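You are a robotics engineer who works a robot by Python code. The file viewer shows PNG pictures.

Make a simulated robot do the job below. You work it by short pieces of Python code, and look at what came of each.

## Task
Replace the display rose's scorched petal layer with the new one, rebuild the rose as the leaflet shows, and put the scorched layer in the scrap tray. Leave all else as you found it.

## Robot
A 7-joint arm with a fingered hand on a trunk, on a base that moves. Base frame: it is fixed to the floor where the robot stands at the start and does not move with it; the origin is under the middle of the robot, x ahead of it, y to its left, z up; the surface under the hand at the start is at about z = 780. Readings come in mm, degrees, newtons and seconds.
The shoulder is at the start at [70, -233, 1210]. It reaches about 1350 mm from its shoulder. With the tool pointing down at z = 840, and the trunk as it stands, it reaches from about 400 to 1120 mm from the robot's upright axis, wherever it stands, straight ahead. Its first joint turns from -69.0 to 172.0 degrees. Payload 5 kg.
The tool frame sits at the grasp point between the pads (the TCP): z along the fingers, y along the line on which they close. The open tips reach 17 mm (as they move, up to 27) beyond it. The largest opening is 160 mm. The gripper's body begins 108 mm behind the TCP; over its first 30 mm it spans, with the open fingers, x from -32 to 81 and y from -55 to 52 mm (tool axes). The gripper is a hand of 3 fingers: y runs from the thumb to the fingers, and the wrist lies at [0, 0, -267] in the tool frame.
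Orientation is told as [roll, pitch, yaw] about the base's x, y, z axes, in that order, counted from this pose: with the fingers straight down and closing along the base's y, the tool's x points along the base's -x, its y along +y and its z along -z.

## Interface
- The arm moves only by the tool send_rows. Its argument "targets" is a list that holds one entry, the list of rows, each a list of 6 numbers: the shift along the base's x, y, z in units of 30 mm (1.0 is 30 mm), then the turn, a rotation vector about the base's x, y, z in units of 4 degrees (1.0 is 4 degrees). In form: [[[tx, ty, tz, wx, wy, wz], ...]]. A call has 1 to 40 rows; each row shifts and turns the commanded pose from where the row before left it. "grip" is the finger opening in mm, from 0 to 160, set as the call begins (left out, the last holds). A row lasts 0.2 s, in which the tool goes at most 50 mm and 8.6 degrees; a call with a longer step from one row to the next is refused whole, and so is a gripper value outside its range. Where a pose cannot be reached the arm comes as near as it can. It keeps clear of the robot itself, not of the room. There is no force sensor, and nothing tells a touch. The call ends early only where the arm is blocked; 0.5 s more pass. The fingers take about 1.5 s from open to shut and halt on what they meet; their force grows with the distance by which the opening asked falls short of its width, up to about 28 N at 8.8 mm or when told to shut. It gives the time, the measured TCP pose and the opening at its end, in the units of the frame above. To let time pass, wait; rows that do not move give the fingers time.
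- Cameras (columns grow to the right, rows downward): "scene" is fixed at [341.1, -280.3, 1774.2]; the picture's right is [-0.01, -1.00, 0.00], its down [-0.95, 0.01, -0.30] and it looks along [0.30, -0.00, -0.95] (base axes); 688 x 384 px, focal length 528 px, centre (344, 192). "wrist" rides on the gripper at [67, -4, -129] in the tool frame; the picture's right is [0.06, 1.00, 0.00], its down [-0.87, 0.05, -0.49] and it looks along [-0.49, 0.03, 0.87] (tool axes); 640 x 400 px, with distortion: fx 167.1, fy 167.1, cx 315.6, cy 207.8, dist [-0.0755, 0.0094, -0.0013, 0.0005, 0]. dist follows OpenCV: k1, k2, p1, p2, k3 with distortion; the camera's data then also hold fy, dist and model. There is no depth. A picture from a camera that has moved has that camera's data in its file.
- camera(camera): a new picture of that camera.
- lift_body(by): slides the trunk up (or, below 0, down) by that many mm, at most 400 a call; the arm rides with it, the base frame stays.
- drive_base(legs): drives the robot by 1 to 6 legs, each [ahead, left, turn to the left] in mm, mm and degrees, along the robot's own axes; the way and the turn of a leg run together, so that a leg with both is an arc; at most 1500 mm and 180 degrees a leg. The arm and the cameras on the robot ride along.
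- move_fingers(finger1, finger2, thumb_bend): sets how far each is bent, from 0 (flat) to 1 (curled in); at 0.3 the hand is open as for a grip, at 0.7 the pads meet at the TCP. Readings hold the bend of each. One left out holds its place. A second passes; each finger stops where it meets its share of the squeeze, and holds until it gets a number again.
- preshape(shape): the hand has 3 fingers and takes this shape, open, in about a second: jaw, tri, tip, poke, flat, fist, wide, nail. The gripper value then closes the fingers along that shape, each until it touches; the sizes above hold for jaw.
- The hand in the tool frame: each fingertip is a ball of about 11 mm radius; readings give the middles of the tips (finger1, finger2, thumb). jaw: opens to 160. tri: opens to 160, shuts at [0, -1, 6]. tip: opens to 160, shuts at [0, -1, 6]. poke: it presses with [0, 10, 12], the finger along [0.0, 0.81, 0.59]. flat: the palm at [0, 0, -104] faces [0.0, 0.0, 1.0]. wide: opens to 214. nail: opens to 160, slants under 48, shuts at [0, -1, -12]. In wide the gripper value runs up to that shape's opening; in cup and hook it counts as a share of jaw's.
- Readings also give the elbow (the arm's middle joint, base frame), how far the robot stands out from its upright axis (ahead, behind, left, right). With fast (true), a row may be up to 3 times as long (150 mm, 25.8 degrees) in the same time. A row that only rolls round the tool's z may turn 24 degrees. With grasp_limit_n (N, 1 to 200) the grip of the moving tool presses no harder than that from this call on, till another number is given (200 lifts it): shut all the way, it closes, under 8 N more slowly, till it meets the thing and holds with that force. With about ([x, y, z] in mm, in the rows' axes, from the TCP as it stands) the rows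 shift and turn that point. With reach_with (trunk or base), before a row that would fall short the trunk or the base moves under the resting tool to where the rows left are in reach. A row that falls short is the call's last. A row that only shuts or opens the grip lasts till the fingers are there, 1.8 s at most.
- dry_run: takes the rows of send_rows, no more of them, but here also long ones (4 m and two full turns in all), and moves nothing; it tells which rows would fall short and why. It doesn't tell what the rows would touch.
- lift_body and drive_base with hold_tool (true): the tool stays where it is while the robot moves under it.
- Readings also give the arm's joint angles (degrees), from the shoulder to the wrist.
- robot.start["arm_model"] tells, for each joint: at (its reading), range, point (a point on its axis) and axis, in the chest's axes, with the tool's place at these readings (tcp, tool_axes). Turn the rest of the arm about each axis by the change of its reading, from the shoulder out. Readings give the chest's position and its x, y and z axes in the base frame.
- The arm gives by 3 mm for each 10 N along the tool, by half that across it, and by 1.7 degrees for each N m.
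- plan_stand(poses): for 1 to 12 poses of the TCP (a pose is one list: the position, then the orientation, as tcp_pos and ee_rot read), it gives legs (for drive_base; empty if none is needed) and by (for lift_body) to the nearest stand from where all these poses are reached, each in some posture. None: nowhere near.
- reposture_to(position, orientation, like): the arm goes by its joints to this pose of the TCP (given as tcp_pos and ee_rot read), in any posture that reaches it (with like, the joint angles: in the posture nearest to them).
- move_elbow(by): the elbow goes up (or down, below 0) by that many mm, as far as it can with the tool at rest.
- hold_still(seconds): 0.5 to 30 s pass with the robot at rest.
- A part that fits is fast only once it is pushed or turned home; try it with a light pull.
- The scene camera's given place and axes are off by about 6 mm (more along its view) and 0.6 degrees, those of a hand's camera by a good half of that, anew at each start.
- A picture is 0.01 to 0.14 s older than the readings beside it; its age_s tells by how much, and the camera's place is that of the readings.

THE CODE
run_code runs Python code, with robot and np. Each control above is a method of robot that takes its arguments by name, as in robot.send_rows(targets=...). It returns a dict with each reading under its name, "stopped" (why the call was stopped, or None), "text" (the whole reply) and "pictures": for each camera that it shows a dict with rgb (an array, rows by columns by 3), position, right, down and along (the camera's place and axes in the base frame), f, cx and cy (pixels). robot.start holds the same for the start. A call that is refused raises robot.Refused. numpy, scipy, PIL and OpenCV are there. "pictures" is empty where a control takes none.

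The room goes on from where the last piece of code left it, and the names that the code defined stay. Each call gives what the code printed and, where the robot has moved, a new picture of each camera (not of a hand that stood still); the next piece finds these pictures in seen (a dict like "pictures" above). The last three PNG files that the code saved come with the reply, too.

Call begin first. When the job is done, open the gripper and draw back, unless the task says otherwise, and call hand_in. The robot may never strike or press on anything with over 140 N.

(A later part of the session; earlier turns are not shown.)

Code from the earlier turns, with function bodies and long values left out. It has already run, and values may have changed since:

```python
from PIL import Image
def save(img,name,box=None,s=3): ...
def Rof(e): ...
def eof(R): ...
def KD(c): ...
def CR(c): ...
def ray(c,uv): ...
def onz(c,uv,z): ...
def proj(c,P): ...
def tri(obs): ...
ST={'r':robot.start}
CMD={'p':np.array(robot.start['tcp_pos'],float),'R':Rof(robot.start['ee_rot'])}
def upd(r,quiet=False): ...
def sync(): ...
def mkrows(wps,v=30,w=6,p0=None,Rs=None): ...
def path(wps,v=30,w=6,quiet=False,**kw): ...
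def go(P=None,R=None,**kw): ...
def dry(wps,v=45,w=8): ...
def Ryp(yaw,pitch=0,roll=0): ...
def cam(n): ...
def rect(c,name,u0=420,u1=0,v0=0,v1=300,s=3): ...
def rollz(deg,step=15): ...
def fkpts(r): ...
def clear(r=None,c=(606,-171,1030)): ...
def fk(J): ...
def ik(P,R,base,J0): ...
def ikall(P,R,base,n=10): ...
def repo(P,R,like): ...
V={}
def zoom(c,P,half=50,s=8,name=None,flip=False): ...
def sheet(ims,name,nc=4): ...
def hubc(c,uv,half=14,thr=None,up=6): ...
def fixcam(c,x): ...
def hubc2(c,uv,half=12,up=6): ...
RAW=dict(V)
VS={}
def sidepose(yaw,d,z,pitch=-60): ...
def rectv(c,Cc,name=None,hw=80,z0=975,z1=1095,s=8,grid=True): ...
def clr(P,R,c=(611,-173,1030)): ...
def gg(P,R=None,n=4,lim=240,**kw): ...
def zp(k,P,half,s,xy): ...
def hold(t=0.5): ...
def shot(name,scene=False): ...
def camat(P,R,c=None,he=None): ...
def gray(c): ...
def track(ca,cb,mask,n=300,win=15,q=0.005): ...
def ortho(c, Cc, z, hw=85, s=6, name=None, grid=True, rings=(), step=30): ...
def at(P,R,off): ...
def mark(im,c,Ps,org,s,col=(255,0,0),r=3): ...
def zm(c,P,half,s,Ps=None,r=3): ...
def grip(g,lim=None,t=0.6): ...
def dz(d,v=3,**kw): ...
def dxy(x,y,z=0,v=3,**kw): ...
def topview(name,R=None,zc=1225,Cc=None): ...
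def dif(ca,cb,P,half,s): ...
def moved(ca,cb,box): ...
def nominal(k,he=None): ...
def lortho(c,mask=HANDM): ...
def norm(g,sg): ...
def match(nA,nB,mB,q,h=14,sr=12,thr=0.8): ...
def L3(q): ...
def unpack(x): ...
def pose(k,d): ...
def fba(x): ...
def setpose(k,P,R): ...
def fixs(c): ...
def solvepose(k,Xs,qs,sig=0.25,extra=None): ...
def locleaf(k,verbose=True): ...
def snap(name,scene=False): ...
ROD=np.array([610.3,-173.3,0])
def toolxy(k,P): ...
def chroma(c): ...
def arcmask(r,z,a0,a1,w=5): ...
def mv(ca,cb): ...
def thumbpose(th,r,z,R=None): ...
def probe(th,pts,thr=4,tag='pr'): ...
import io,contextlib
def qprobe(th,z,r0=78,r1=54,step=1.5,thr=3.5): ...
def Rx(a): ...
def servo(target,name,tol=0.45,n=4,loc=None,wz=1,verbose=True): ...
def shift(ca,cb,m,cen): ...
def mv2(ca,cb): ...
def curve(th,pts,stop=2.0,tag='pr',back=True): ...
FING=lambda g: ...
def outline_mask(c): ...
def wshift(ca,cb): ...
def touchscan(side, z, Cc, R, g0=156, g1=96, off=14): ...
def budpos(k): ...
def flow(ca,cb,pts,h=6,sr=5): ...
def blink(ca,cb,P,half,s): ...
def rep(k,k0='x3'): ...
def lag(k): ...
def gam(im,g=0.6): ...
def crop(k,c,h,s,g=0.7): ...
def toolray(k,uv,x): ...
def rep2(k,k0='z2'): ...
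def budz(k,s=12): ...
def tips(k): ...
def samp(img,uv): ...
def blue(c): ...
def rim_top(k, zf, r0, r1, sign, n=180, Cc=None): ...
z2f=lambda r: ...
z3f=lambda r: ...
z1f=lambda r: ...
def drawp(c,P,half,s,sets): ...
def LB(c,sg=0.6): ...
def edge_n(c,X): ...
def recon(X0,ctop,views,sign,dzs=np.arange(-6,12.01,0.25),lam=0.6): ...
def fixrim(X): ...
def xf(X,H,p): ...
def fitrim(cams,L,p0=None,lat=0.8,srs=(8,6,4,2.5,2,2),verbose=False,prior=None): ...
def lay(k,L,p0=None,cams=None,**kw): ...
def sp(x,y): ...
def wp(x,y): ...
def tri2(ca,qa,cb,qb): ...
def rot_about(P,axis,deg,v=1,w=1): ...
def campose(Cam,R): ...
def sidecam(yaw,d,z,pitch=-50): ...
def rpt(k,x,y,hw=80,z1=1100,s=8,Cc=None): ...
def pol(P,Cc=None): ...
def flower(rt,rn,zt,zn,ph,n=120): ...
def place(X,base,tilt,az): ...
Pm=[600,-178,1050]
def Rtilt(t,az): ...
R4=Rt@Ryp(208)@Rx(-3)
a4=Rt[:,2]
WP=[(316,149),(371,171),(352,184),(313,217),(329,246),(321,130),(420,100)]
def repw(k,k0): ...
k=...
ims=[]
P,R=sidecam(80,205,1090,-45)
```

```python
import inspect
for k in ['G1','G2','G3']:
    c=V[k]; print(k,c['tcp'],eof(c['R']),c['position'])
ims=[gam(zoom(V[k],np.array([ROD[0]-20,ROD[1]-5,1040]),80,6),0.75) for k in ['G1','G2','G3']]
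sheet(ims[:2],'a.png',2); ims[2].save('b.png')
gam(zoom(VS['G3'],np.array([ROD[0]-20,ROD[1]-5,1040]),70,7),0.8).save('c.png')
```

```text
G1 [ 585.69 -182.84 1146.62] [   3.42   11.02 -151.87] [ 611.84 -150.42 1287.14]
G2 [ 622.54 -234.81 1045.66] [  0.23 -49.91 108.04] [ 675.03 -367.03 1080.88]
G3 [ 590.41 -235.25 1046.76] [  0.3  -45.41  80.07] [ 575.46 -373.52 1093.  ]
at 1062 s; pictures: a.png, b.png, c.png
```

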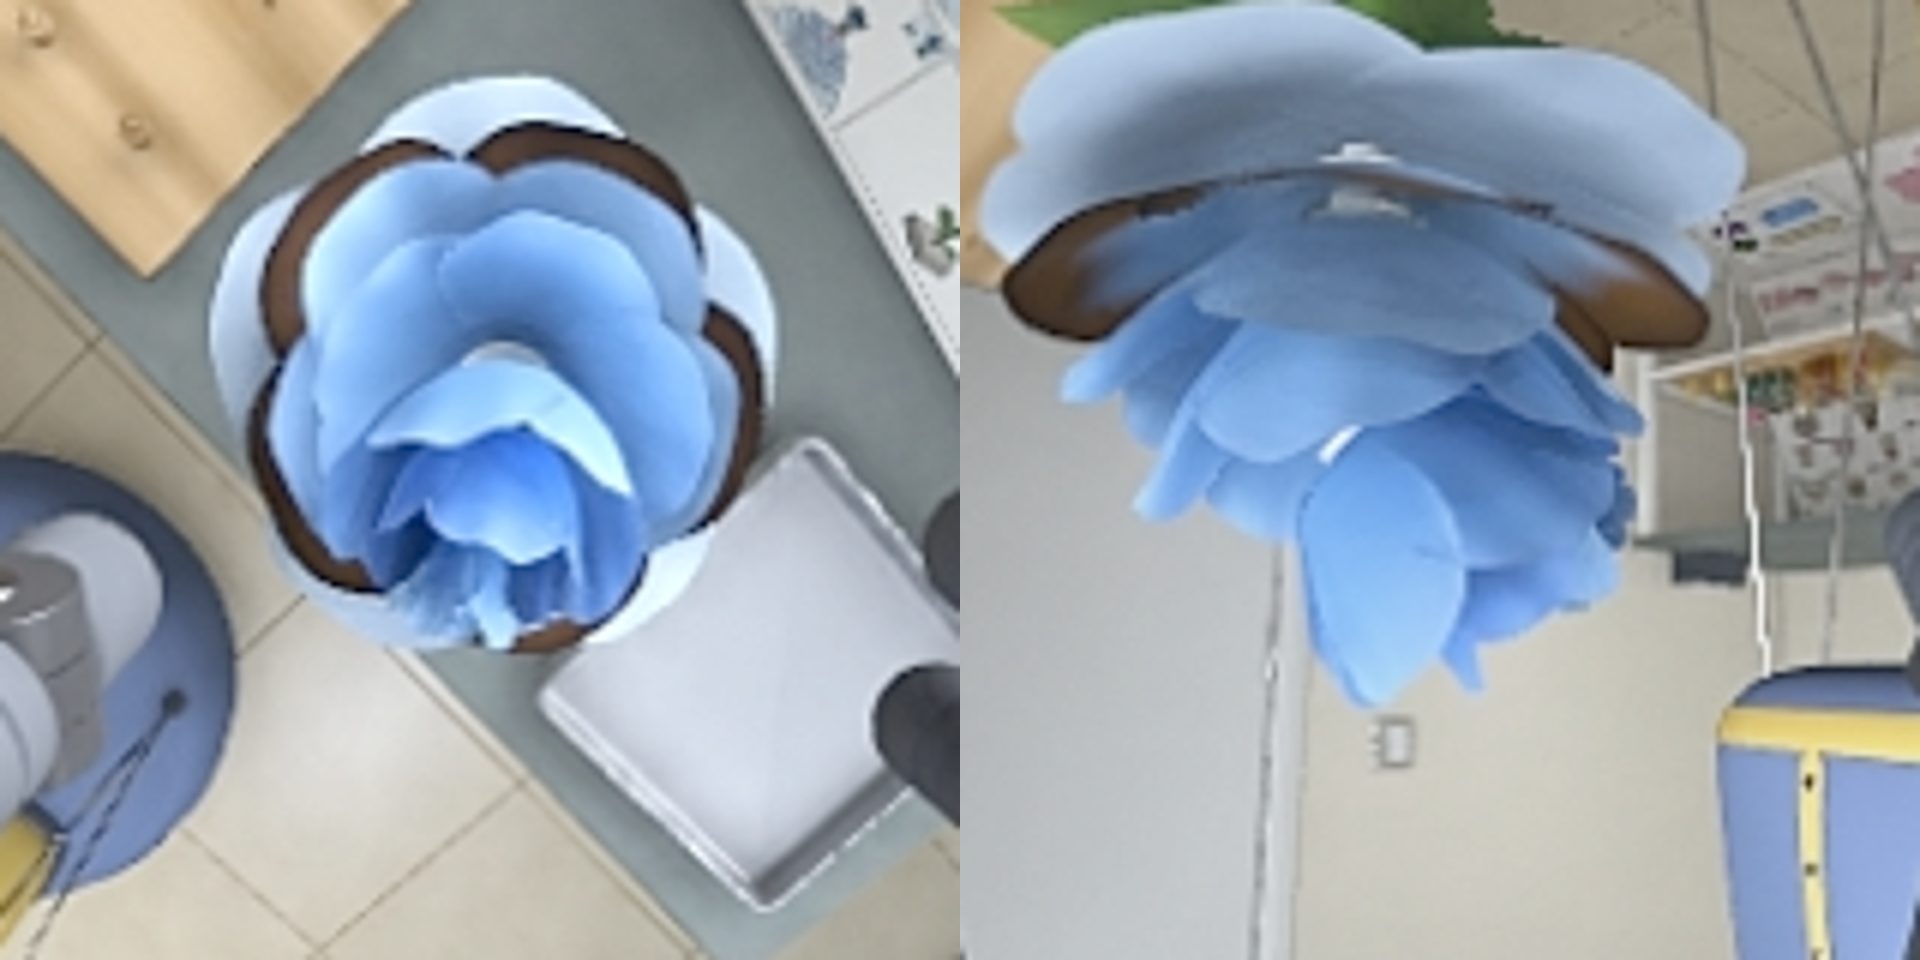

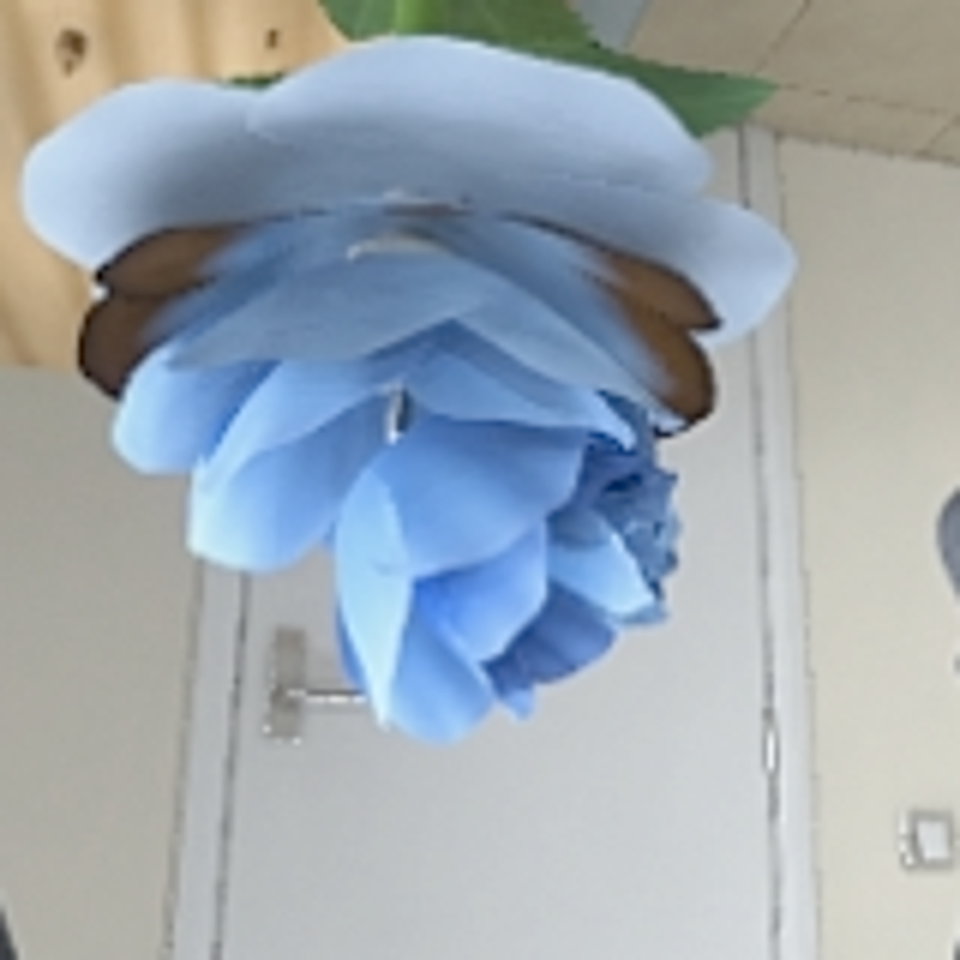

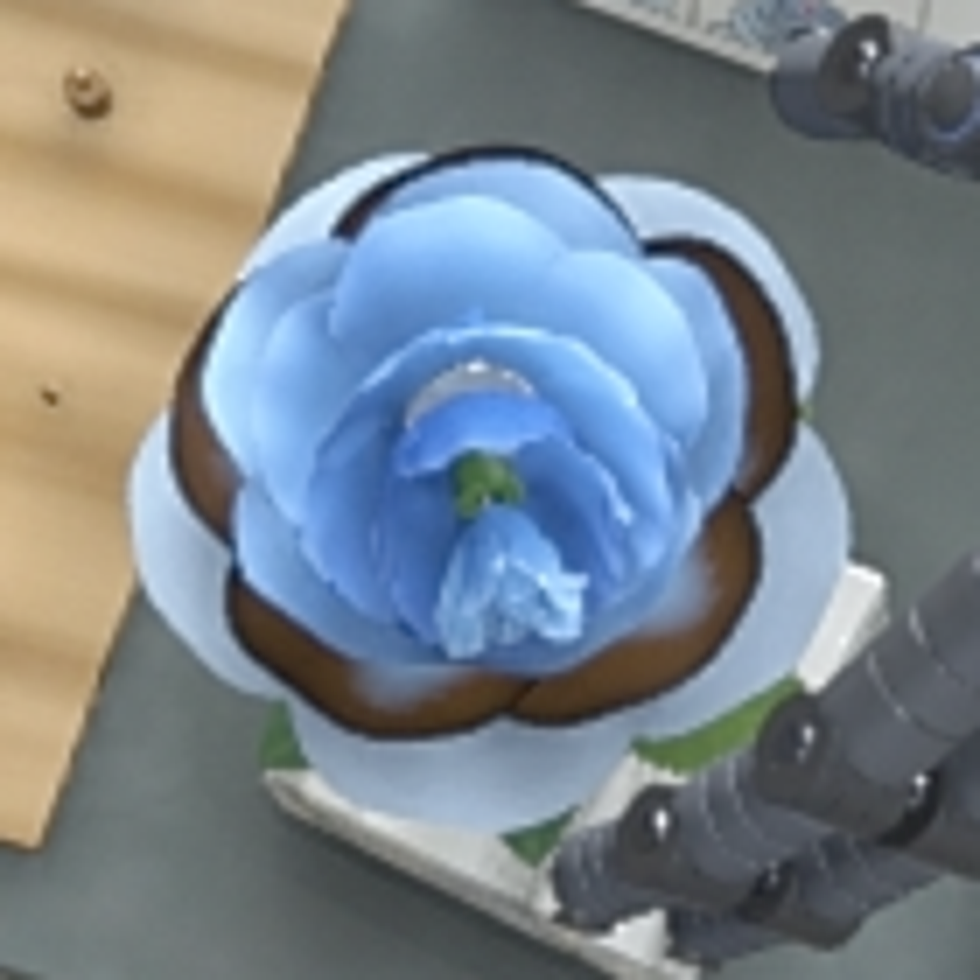

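```python
for k in ['G2','G3']: 
    print(k,V[k]['tcp'],RAW[k]['tcp'])
a=rectv(V['G2'],ROD,None,hw=85,z0=965,z1=1105,s=7); b=rectv(V['G3'],ROD,None,hw=85,z0=965,z1=1105,s=7)
gam(a,0.8).save('a.png'); gam(b,0.8).save('b.png')
print(Pm)
```

```text
G2 [ 622.54 -234.81 1045.66] [ 622.2 -235.7 1045.8]
G3 [ 590.41 -235.25 1046.76] [ 590.3 -236.2 1045.3]
cam [ 675.03 -367.03 1080.88] right [0.95 0.32 0.  ]
cam [ 575.46 -373.52 1093.  ] right [ 0.99 -0.17  0.  ]
[600, -178, 1050]
at 1062 s; pictures: a.png, b.png
```

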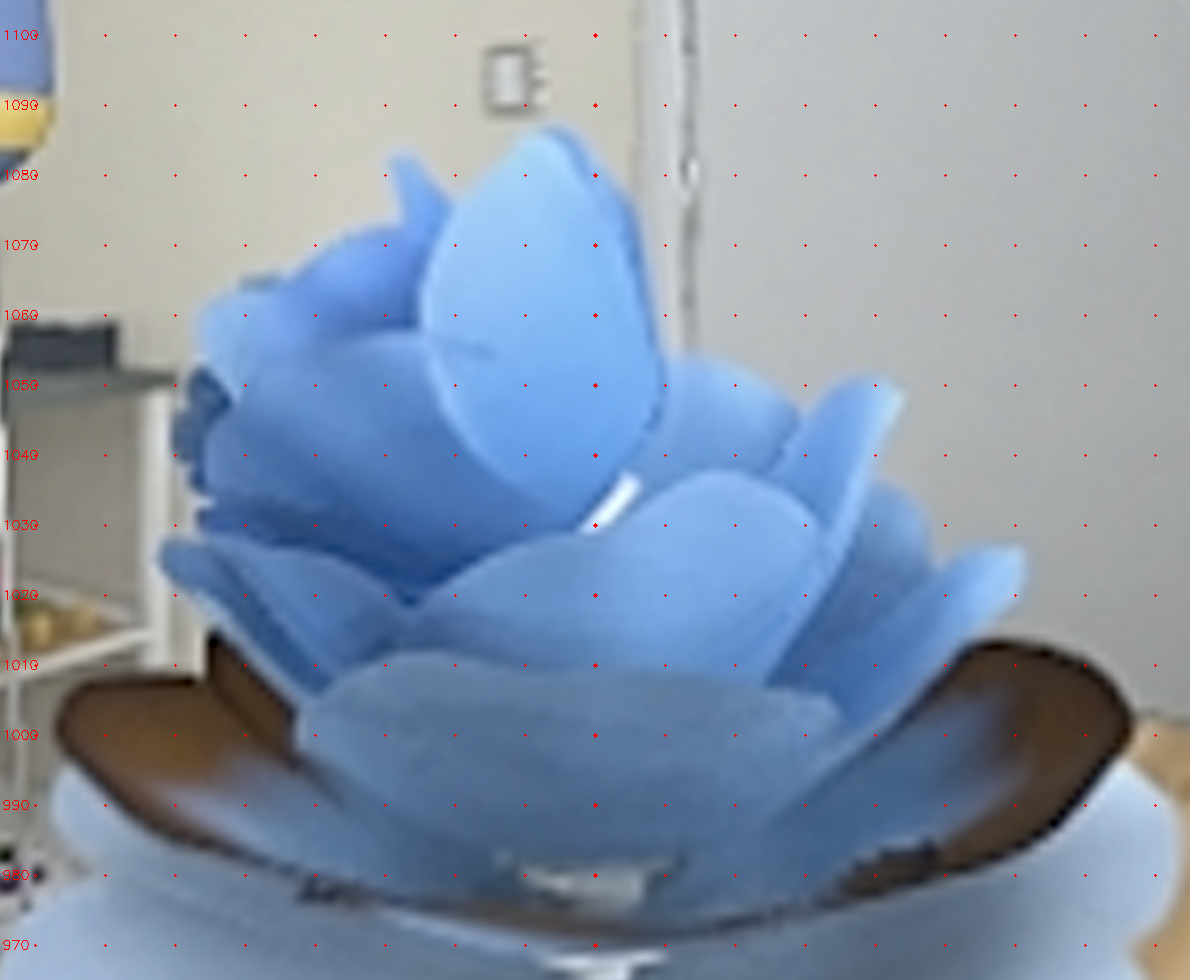

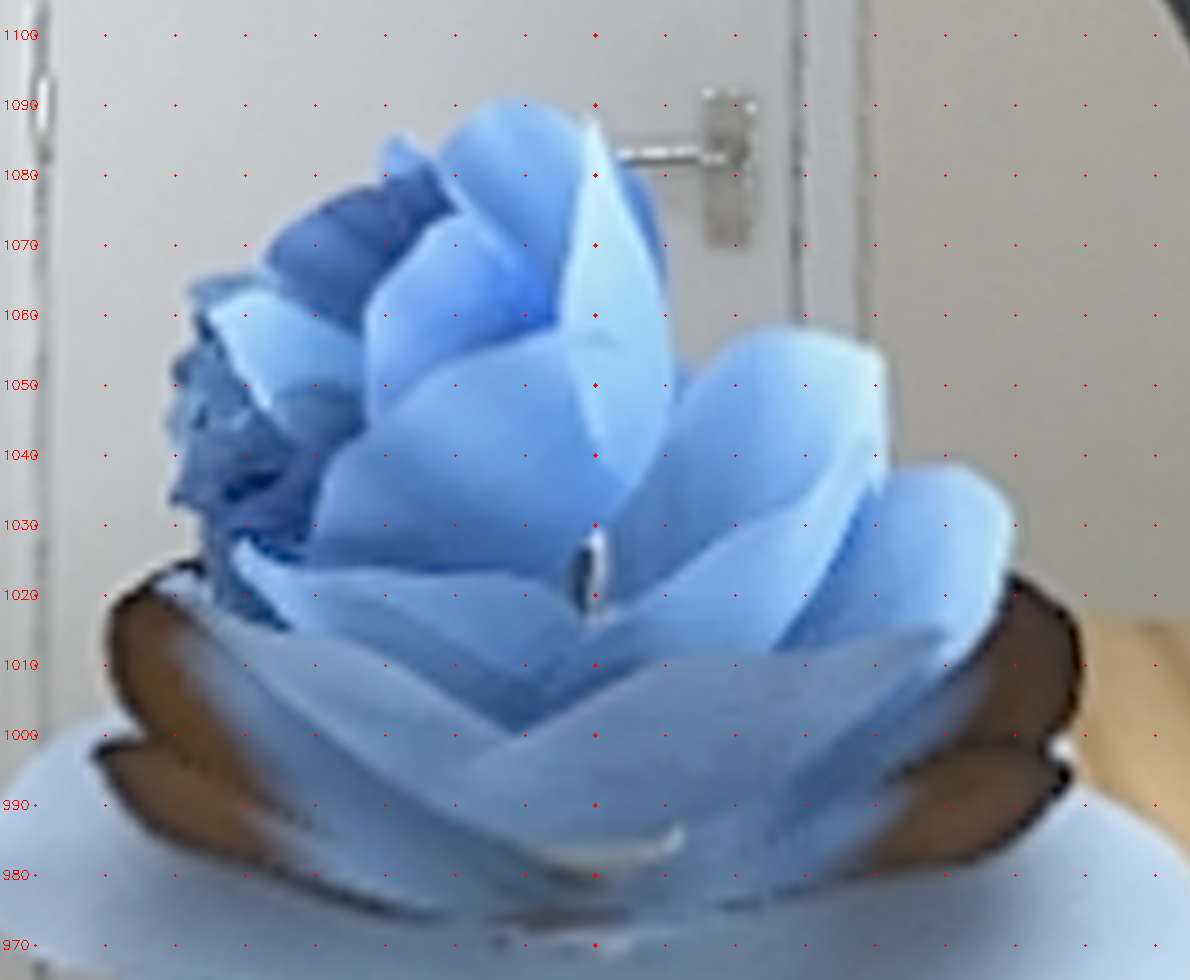

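```python
def F4(ph): return flower(48,42,47,37,ph)
def F5(ph): return flower(38,33,48,38,ph)
def F6(ph): return flower(27,24,43,36,ph)
def showfit(sets,cams,Pc,name,halfs=None,nc=2):
    ims=[]
    for c in cams:
        dist=np.linalg.norm(np.array(c['position'])-Pc); f=c['f'] if 'f' in c else 167
        half=int(75*f/dist*(1.15 if f<300 else 1)); s=max(1,int(round(440/half)))
        im=drawp(c,Pc,half,s,sets)
        if f<300 and c['down'][2]>0.5: im=im.rotate(180)
        ims.append(im.resize((880,880),Image.BICUBIC))
    sheet(ims,name,nc)
Pc=np.array([ROD[0]-20,ROD[1]-5,1050.])
s4=place(F4(11),np.r_[ROD[:2],997.5],10,195); s5=place(F5(49),np.r_[ROD[:2],1031],45,195); s6=place(F6(12),np.r_[ROD[:2]+[-9,-2.4],1038],57,195)
showfit([(s4,(255,255,0)),(s5,(255,0,0)),(s6,(0,255,0))],[V['G1'],VS['G3'],V['G2'],V['G3']],Pc,'a.png')
```

```text
at 1062 s; pictures: a.png
```

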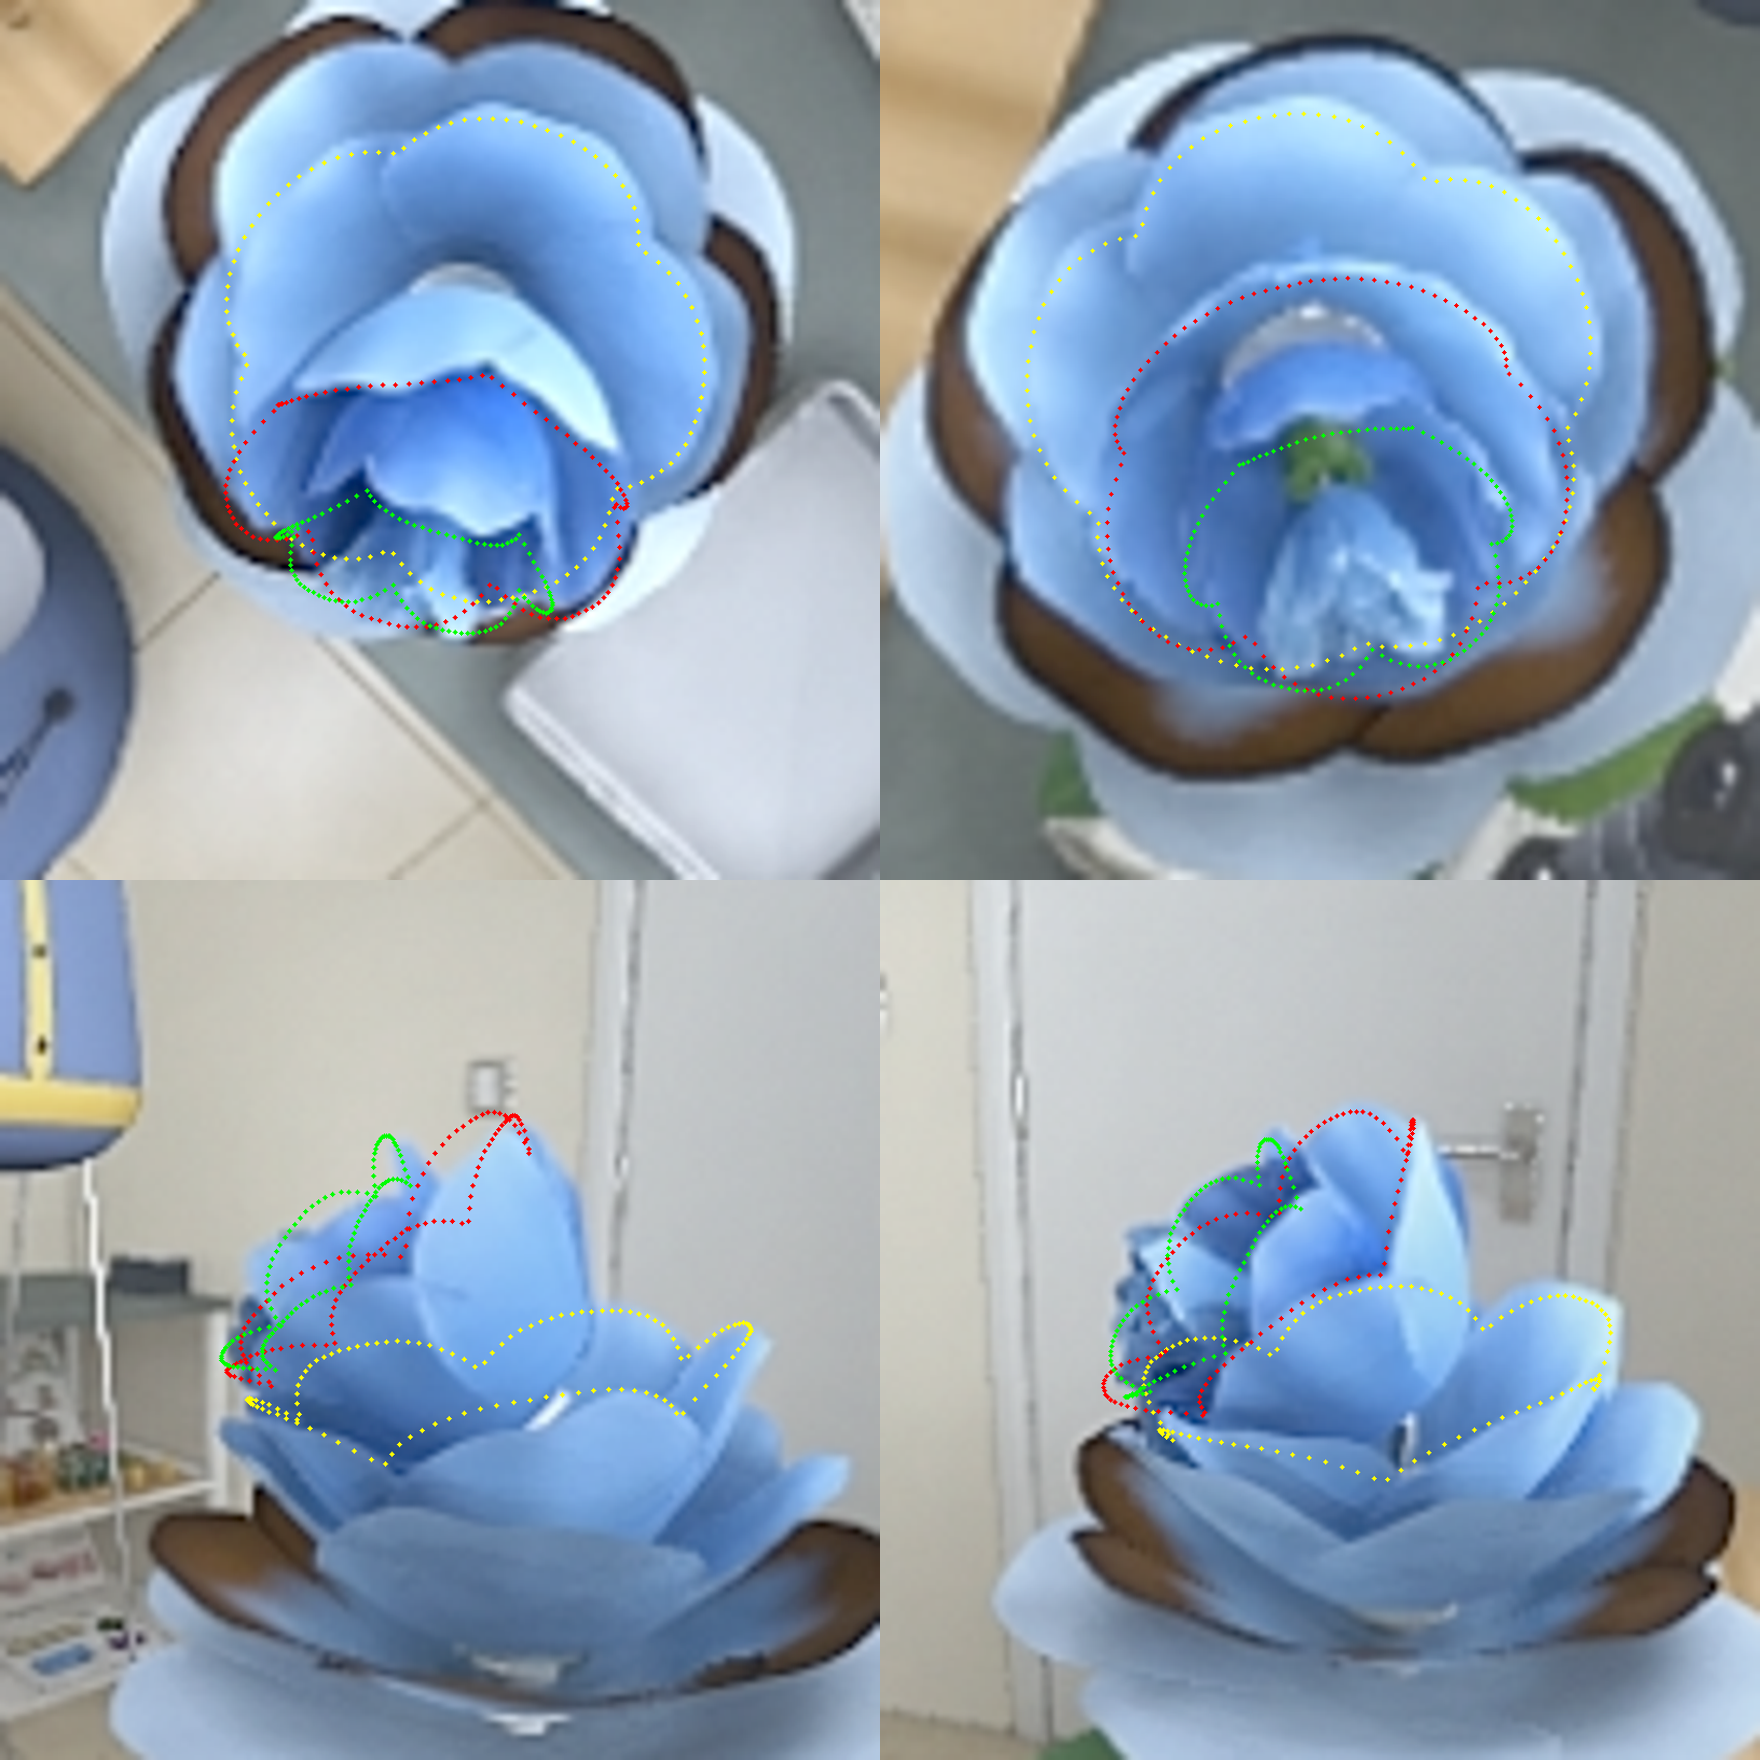

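```python
r=ST['r']; print({k:r[k] for k in r if k not in('text','pictures')})
print(fkpts(r))
```

```text
{'stopped': None, 'time_s': 1062.0, 'tcp_pos': [590.3, -236.2, 1045.3], 'ee_rot': [0.4, -45.3, 79.9], 'opening': 159.7, 'shape': 'jaw', 'bend': [0.3, 0.3, 0.3], 'fingertips': [[14.7, 90.2, 7.7], [-15.3, 91.0, 6.1], [0.3, -92.1, 5.6]], 'joint angles': [104.2, 82.7, -117.9, 121.5, -42.5, 24.1, -36.6], 'elbow': [175.9, -685.9, 1411.0], 'trunk travel left (down, up)': [-790.0, 150.0], 'robot x, y, heading': [-1.2, 104.3, -0.4], 'stands out': [700.0, 280.0, 280.0, 882.0], 'chest position': [3.4, 92.8, 1402.5], 'chest axes': [[1.0, -0.0021, -0.0025], [0.0021, 1.0, 0.0059], [0.0025, -0.0059, 1.0]]}
[[  69.81  -46.35 1402.91]
 [  69.59 -134.35 1402.83]
 [  89.93 -301.53 1408.01]
 [ 173.93 -687.37 1411.02]
 [ 518.91 -457.2  1314.27]
 [ 556.81 -418.33 1237.3 ]
 [ 563.32 -379.91 1198.49]
 [ 588.64 -232.07 1049.07]]
at 1062 s; pictures: none, as the robot has not moved
```

```python
gg(CMD['p']+[0,-20,125],None,n=2,v=15)
gg([590,-230,1175],Ryp(100),n=3,w=6)
gg([600,-190,1180],Ryp(195),n=4,w=8)
for pit in (20,25,30,35):
    Rg=Rtilt(pit,195)@Ryp(195); Pg=np.r_[ROD[:2]+(-12)*np.array([np.cos(np.radians(15)),np.sin(np.radians(15))]),1063]
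    print(pit,eof(Rg)); dry([(Pg-Rg[:,2]*90,Rg),(Pg,Rg)])
```

```text
ERR [0.76 0.95 2.57]
  ERR [-1.24  1.15  2.27]
t 1064.7 tcp [589.2, -256.2, 1170.0] rot [0.4, -45.3, 79.9] open 159.7 stop None J [110.8, 85.6, -107.2, 122.8, -55.0, 31.6, -31.4]
[660, 514, 429, 374, 166]
  ERR [0.6  1.13 2.44]
t 1067.8 tcp [591.8, -228.9, 1175.9] rot [0.1, -0.1, 99.8] open 159.7 stop None J [131.1, 54.6, -124.0, 128.1, -76.9, 18.2, -31.3]
[643, 510, 420, 366, 160]
  ERR [-0.3  2.5  1.8]
t 1071.6 tcp [600.9, -190.4, 1181.3] rot [-0.1, 0.0, -164.7] open 159.7 stop None J [132.2, 49.2, -125.6, 127.8, -72.7, 19.4, -122.3]
[642, 511, 421, 367, 155]
20 [   0.   20. -165.]
every row is in reach
fingertips at the last pose, as now bent (base frame): [[639.0, -259.0, 1063.0], [612.0, -267.0, 1054.0], [577.0, -87.0, 1060.0]]
25 [   0.   25. -165.]
would fall short: row 4 (row 4: joint 3, 4 at its end (1 is at the shoulder); short by 7.0 mm and 3.0 degrees; another posture of the arm reaches the last pose; with reach_with the robot looks for a place from which the rows are in reach)
fingertips at the last pose, as now bent (base frame): [[639.0, -259.0, 1064.0], [612.0, -267.0, 1053.0], [578.0, -87.0, 1060.0]]
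30 [   0.   30. -165.]
would fall short: row 4 (row 4: joint 3, 4 at its end (1 is at the shoulder); short by 16.0 mm and 8.0 degrees; another posture of the arm reaches the last pose; with reach_with the robot looks for a place from which the rows are in reach)
fingertips at the last pose, as now bent (base frame): [[639.0, -259.0, 1066.0], [613.0, -267.0, 1052.0], [578.0, -87.0, 1060.0]]
35 [   0.   35. -165.]
would fall short: row 4, 5 (row 4: joint 4 at its end (1 is at the shoulder); short by 11.0 mm and 6.0 degrees; the last pose is in reach with the trunk moved by 50.0 mm; with reach_with the robot looks for a place from which the rows are in reach)
fingertips at the last pose, as now bent (base frame): [[639.0, -259.0, 1067.0], [614.0, -267.0, 1051.0], [578.0, -87.0, 1060.0]]
at 1072 s; pictures: scene, wrist
```

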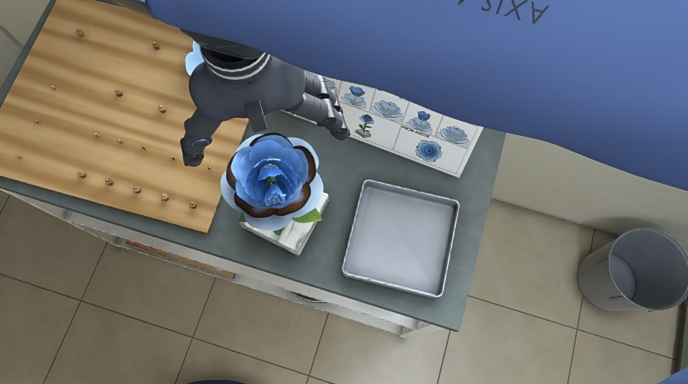

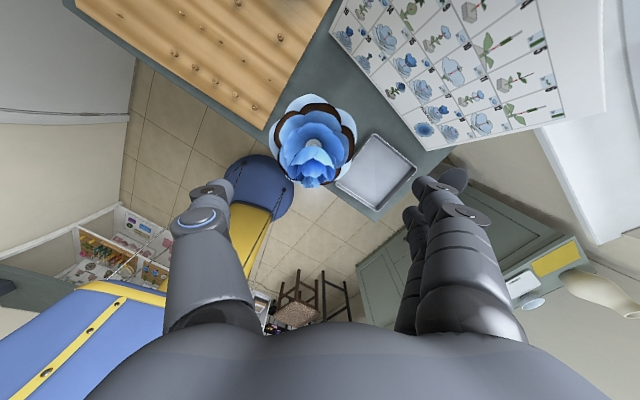

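```python
r=upd(robot.drive_base(legs=[[-120,0,0]],hold_tool=True)); print(r['text'][:600]); print(r['robot x, y, heading'],r['chest position'],r['elbow'])
sync(); print(CMD)
for sh_ in ['tip','tri','nail','jaw']:
    r=robot.preshape(shape=sh_); print(sh_,r['opening'],r['bend'],r['fingertips'])
    if sh_!='jaw':
        for g_ in (80,60,48,30):
            grip(g_,None,0.5)
```

```text
t 1074.5 tcp [600.6, -191.0, 1180.0] rot [-0.1, -0.2, -164.9] open 159.7 stop None J [127.4, 42.4, -126.1, 110.8, -72.1, 21.7, -132.1]
time_s: 1074.5
tcp_pos: [600.6, -191.0, 1180.0]
ee_rot: [-0.1, -0.2, -164.9]
opening: 159.7
shape: jaw
bend: [0.3, 0.3, 0.3]
fingertips: [[14.7, 90.2, 7.7], [-15.3, 91.0, 6.1], [0.3, -92.1, 5.6]]
joint angles: [127.4, 42.4, -126.1, 110.8, -72.1, 21.7, -132.1]
elbow: [307.1, -489.9, 1646.3]
trunk travel left (down, up): [-791.0, 149.0]
robot x, y, heading: [-119.7, 102.9, 0.0]
stands out: [810.0, 280.0, 280.0, 694.0]
chest position: [-114.2, 95.7, 1399.1]
chest axes: [[1.0, -0.0034, -0.0039], [0.0034, 1.0, 0.0043], [0.0038, -0.0043, 1.0]]
[-119.7, 102.9, 0.0] [-114.2, 95.7, 1399.1] [307.1, -489.9, 1646.3]
{'p': array([ 600.6, -191. , 1180. ]), 'R': array([[ 0.97,  0.26, -0.  ],
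       [ 0.26, -0.97,  0.  ],
       [-0.  , -0.  , -1.  ]])}
tip 159.7 [0.3, 0.3, 0.3] [[14.7, 90.2, 7.7], [-15.3, 91.0, 6.1], [0.3, -92.1, 5.6]]
grip 80 -> 79.0 [0.5, 0.5, 0.5] [[15.2, 50.0, 5.8], [-15.1, 49.9, 6.4], [0.0, -52.2, 5.0]] [600.6, -191.0, 1180.2] [0.0, -0.1, -164.9]
grip 60 -> 59.5 [0.55, 0.55, 0.55] [[14.7, 39.6, 6.8], [-15.5, 39.6, 6.1], [0.1, -42.0, 4.5]] [600.6, -191.0, 1180.2] [0.0, -0.1, -164.9]
grip 48 -> 48.3 [0.58, 0.58, 0.58] [[14.7, 35.0, 6.3], [-15.0, 34.9, 6.5], [-0.1, -36.0, 5.3]] [600.6, -191.0, 1180.2] [0.0, -0.1, -164.9]
grip 30 -> 29.4 [0.62, 0.63, 0.62] [[14.3, 25.9, 7.1], [-14.9, 25.7, 7.6], [-0.4, -27.2, 4.7]] [600.6, -191.0, 1180.2] [0.0, -0.1, -165.0]
tri 159.7 [0.3, 0.31, 0.31] [[14.8, 90.2, 7.2], [-15.0, 88.7, 6.6], [0.0, -89.6, 6.1]]
grip 80 -> 78.9 [0.5, 0.5, 0.5] [[15.1, 49.7, 6.3], [-15.2, 49.2, 5.6], [-0.2, -50.2, 4.8]] [600.6, -191.0, 1180.2] [0.0, -0.1, -165.0]
grip 60 -> 59.3 [0.55, 0.55, 0.55] [[14.8, 40.8, 6.5], [-15.2, 39.9, 6.4], [-0.8, -41.9, 5.1]] [600.6, -191.0, 1180.2] [0.0, -0.1, -164.9]
grip 48 -> 48.7 [0.58, 0.58, 0.58] [[15.4, 35.2, 5.9], [-15.5, 35.1, 5.3], [0.4, -35.3, 4.5]] [600.6, -191.0, 1180.2] [0.0, -0.1, -165.0]
grip 30 -> 29.5 [0.63, 0.62, 0.63] [[14.8, 24.7, 6.3], [-14.5, 25.7, 6.2], [0.0, -27.4, 4.1]] [600.6, -191.0, 1180.2] [0.0, -0.1, -164.9]
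nail 160.2 [0.31, 0.3, 0.32] [[14.6, 88.9, 7.0], [-15.2, 90.5, 7.3], [0.5, -90.8, 6.0]]
grip 80 -> 79.3 [0.5, 0.5, 0.5] [[15.1, 49.9, 5.6], [-15.0, 50.5, 6.4], [0.2, -52.1, 5.7]] [600.6, -191.0, 1180.2] [0.0, -0.1, -164.9]
grip 60 -> 59.4 [0.57, 0.57, 0.42] [[15.1, 39.3, -3.1], [-15.0, 41.5, -2.7], [-0.5, -42.0, -5.0]] [600.6, -191.0, 1180.2] [0.0, -0.1, -164.9]
grip 48 -> 48.2 [0.62, 0.62, 0.46] [[14.8, 34.1, -12.0], [-14.8, 33.6, -11.6], [0.0, -36.0, -12.4]] [600.6, -191.0, 1180.2] [0.0, -0.1, -164.9]
grip 30 -> 29.1 [0.68, 0.68, 0.53] [[14.5, 25.4, -12.9], [-14.1, 25.4, -12.0], [0.5, -27.2, -12.9]] [600.6, -191.0, 1180.2] [0.0, -0.1, -164.9]
jaw 159.7 [0.31, 0.31, 0.31] [[14.7, 88.8, 7.5], [-14.7, 89.7, 7.3], [-0.9, -90.6, 6.0]]
at 1102 s; pictures: scene, wrist
```

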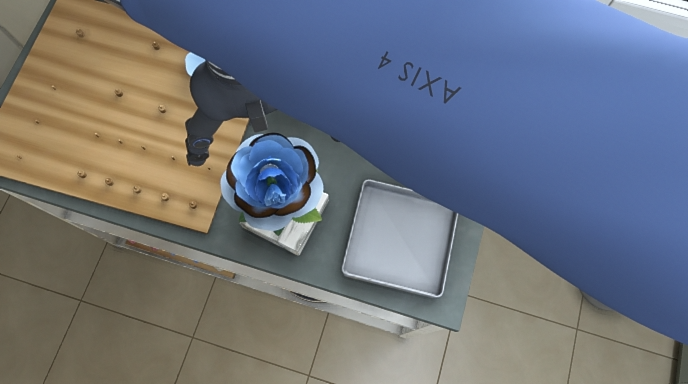

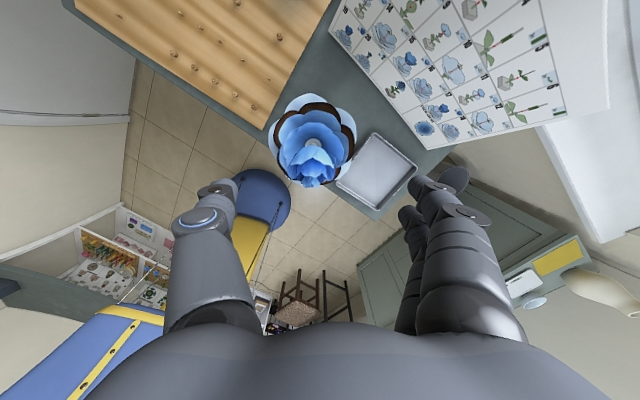

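```python
r=upd(robot.move_elbow(by=-120)); print(r['elbow'])
grip(110,200)
uL=np.array([np.cos(np.radians(15)),np.sin(np.radians(15)),0])
R5=Rtilt(30,195)@Ryp(195); B5=np.r_[ROD[:2],0]+uL*(-13.1)+[0,0,1056.7]; P5=at(B5,R5,[0,-0.9,5.6]); print(P5)
CMD['R']=Ryp(195)
dry([(P5-R5[:,2]*110,R5),(P5,R5)])
gg(P5-R5[:,2]*110,R5,n=3,w=4,v=15)
go(P5-R5[:,2]*55,R5,v=10)
shot('H1',True); locleaf('H1'); print(ST['r']['elbow'])
s4=place(F4(11),np.r_[ROD[:2],995],11,195); b5=np.r_[ROD[:2],1031]+uL*2; s5=place(F5(49),b5,44,195); s6=place(F6(12),np.r_[ROD[:2],1038]+uL*-6,56,195)
showfit([(s4,(255,255,0)),(s5,(255,0,0)),(s6,(0,255,0))],[V['H1'],VS['H1']],Pc,'a.png')
```

```text
t 1103.0 tcp [600.8, -191.0, 1180.4] rot [-0.1, -0.1, -165.0] open 159.9 stop None J [117.0, 46.3, -110.4, 109.8, -83.4, 17.0, -134.0]
[323.2, -513.9, 1578.4]
grip 110 -> 105.9 [0.43, 0.43, 0.44] [[14.3, 65.0, 6.2], [-15.0, 65.2, 5.8], [0.1, -67.1, 5.0]] [600.7, -191.0, 1180.2] [0.0, -0.1, -165.0]
[ 595.17 -178.28 1061.55]
every row is in reach
fingertips at the last pose, as now bent (base frame): [[627.0, -237.0, 1064.0], [602.0, -244.0, 1049.0], [580.0, -113.0, 1058.0]]
  ERR [-0.88 -1.59  1.93]
t 1109.7 tcp [543.3, -193.6, 1156.2] rot [0.0, 30.1, -165.1] open 105.9 stop None J [119.5, 63.6, -113.8, 136.3, -66.1, -14.2, -125.0]
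[721, 507, 414, 359, 148]
t 1111.4 tcp [567.9, -186.9, 1109.6] rot [0.2, 29.9, -164.9] open 105.9 stop None J [114.7, 61.5, -116.0, 132.9, -61.5, -18.7, -128.0]
H1 n 75 tcp [ 569.28 -185.67 1109.77] rot [  -0.17   29.97 -165.07] sd [0.29 0.31 0.31] rms 0.11
[224.4, -611.7, 1509.2]
at 1112 s; pictures: scene, wrist, a.png
```

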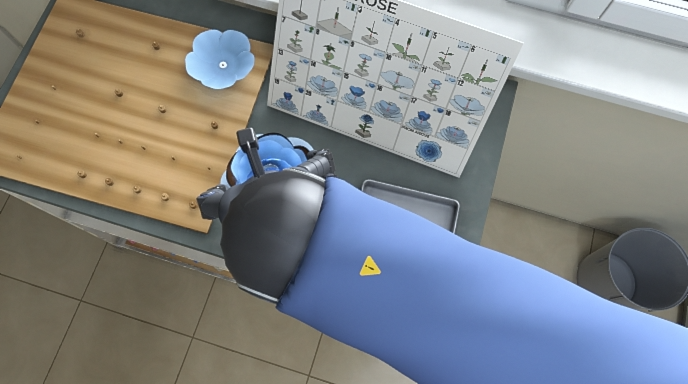

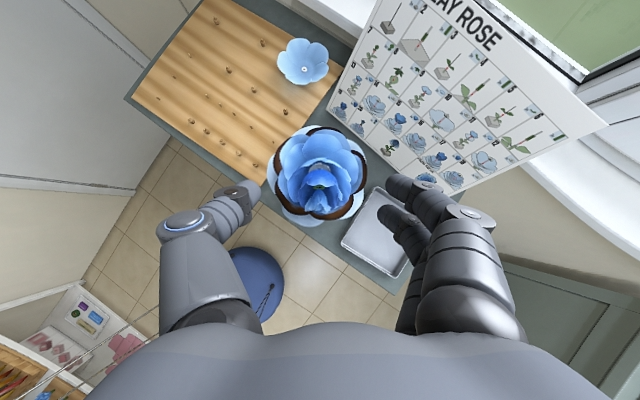

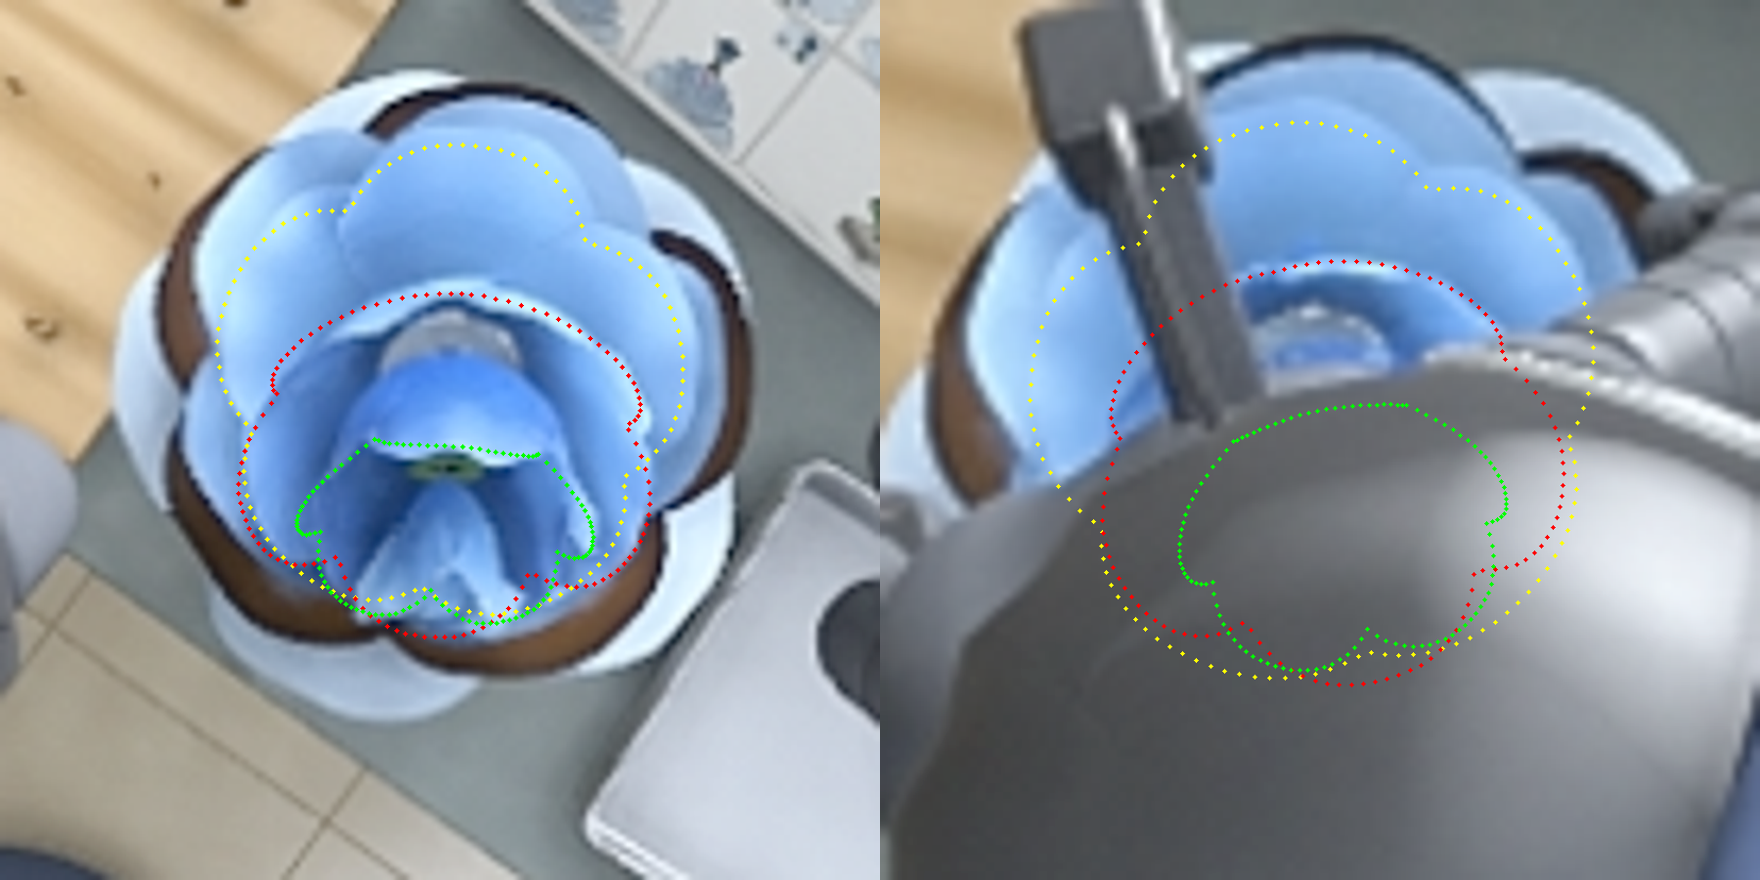

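```python
off=V['H1']['tcp']-CMD['p']
go(P5-off-R5[:,2]*15,R5,v=8,quiet=True); go(P5-off,R5,v=4,quiet=True)
servo(P5,'H2')
grip(88,3); shot('H3',True); locleaf('H3'); print(tips('H3'))
rep_=flow
def ballpts(k):
    return np.array([V[k]['tcp']+V[k]['R']@np.array(f) for f in RAW[k]['r']['fingertips']])
def loc5(X,base=b5,t=44,az=195):
    Y=(X-base)@Rtilt(t,az); return np.c_[np.hypot(Y[:,0],Y[:,1]),(np.degrees(np.arctan2(Y[:,1],Y[:,0]))-az+180)%360-180,Y[:,2]]
print(loc5(ballpts('H3')))
ims=[drawp(V[k],Pc,90,5,[(s5,(255,0,0))]) for k in ('H2','H3')]; sheet(ims,'a.png',2)
```

```text
H2 tcp [ 595.1  -178.62 1061.9 ] err [ 0.08  0.34 -0.35] it 1 rot [  -0.18   29.99 -165.09]
grip 88 -> 88.0 [0.48, 0.48, 0.48] [[15.0, 53.7, 5.8], [-14.8, 53.7, 5.9], [0.0, -55.4, 5.1]] [593.5, -178.7, 1062.3] [-0.1, 30.0, -165.0]
H3 n 74 tcp [ 595.1  -178.57 1061.89] rot [  -0.18   29.99 -165.09] sd [0.25 0.26 0.29] rms 0.11
[(54.9, 285, 1064.2), (60.6, 260, 1049.2), (55.9, 119, 1057.6)]
[[ 58.94 111.42  25.39]
 [ 55.32  82.3   32.51]
 [ 54.75 -97.71  29.92]]
at 1120 s; pictures: scene, wrist, a.png
```

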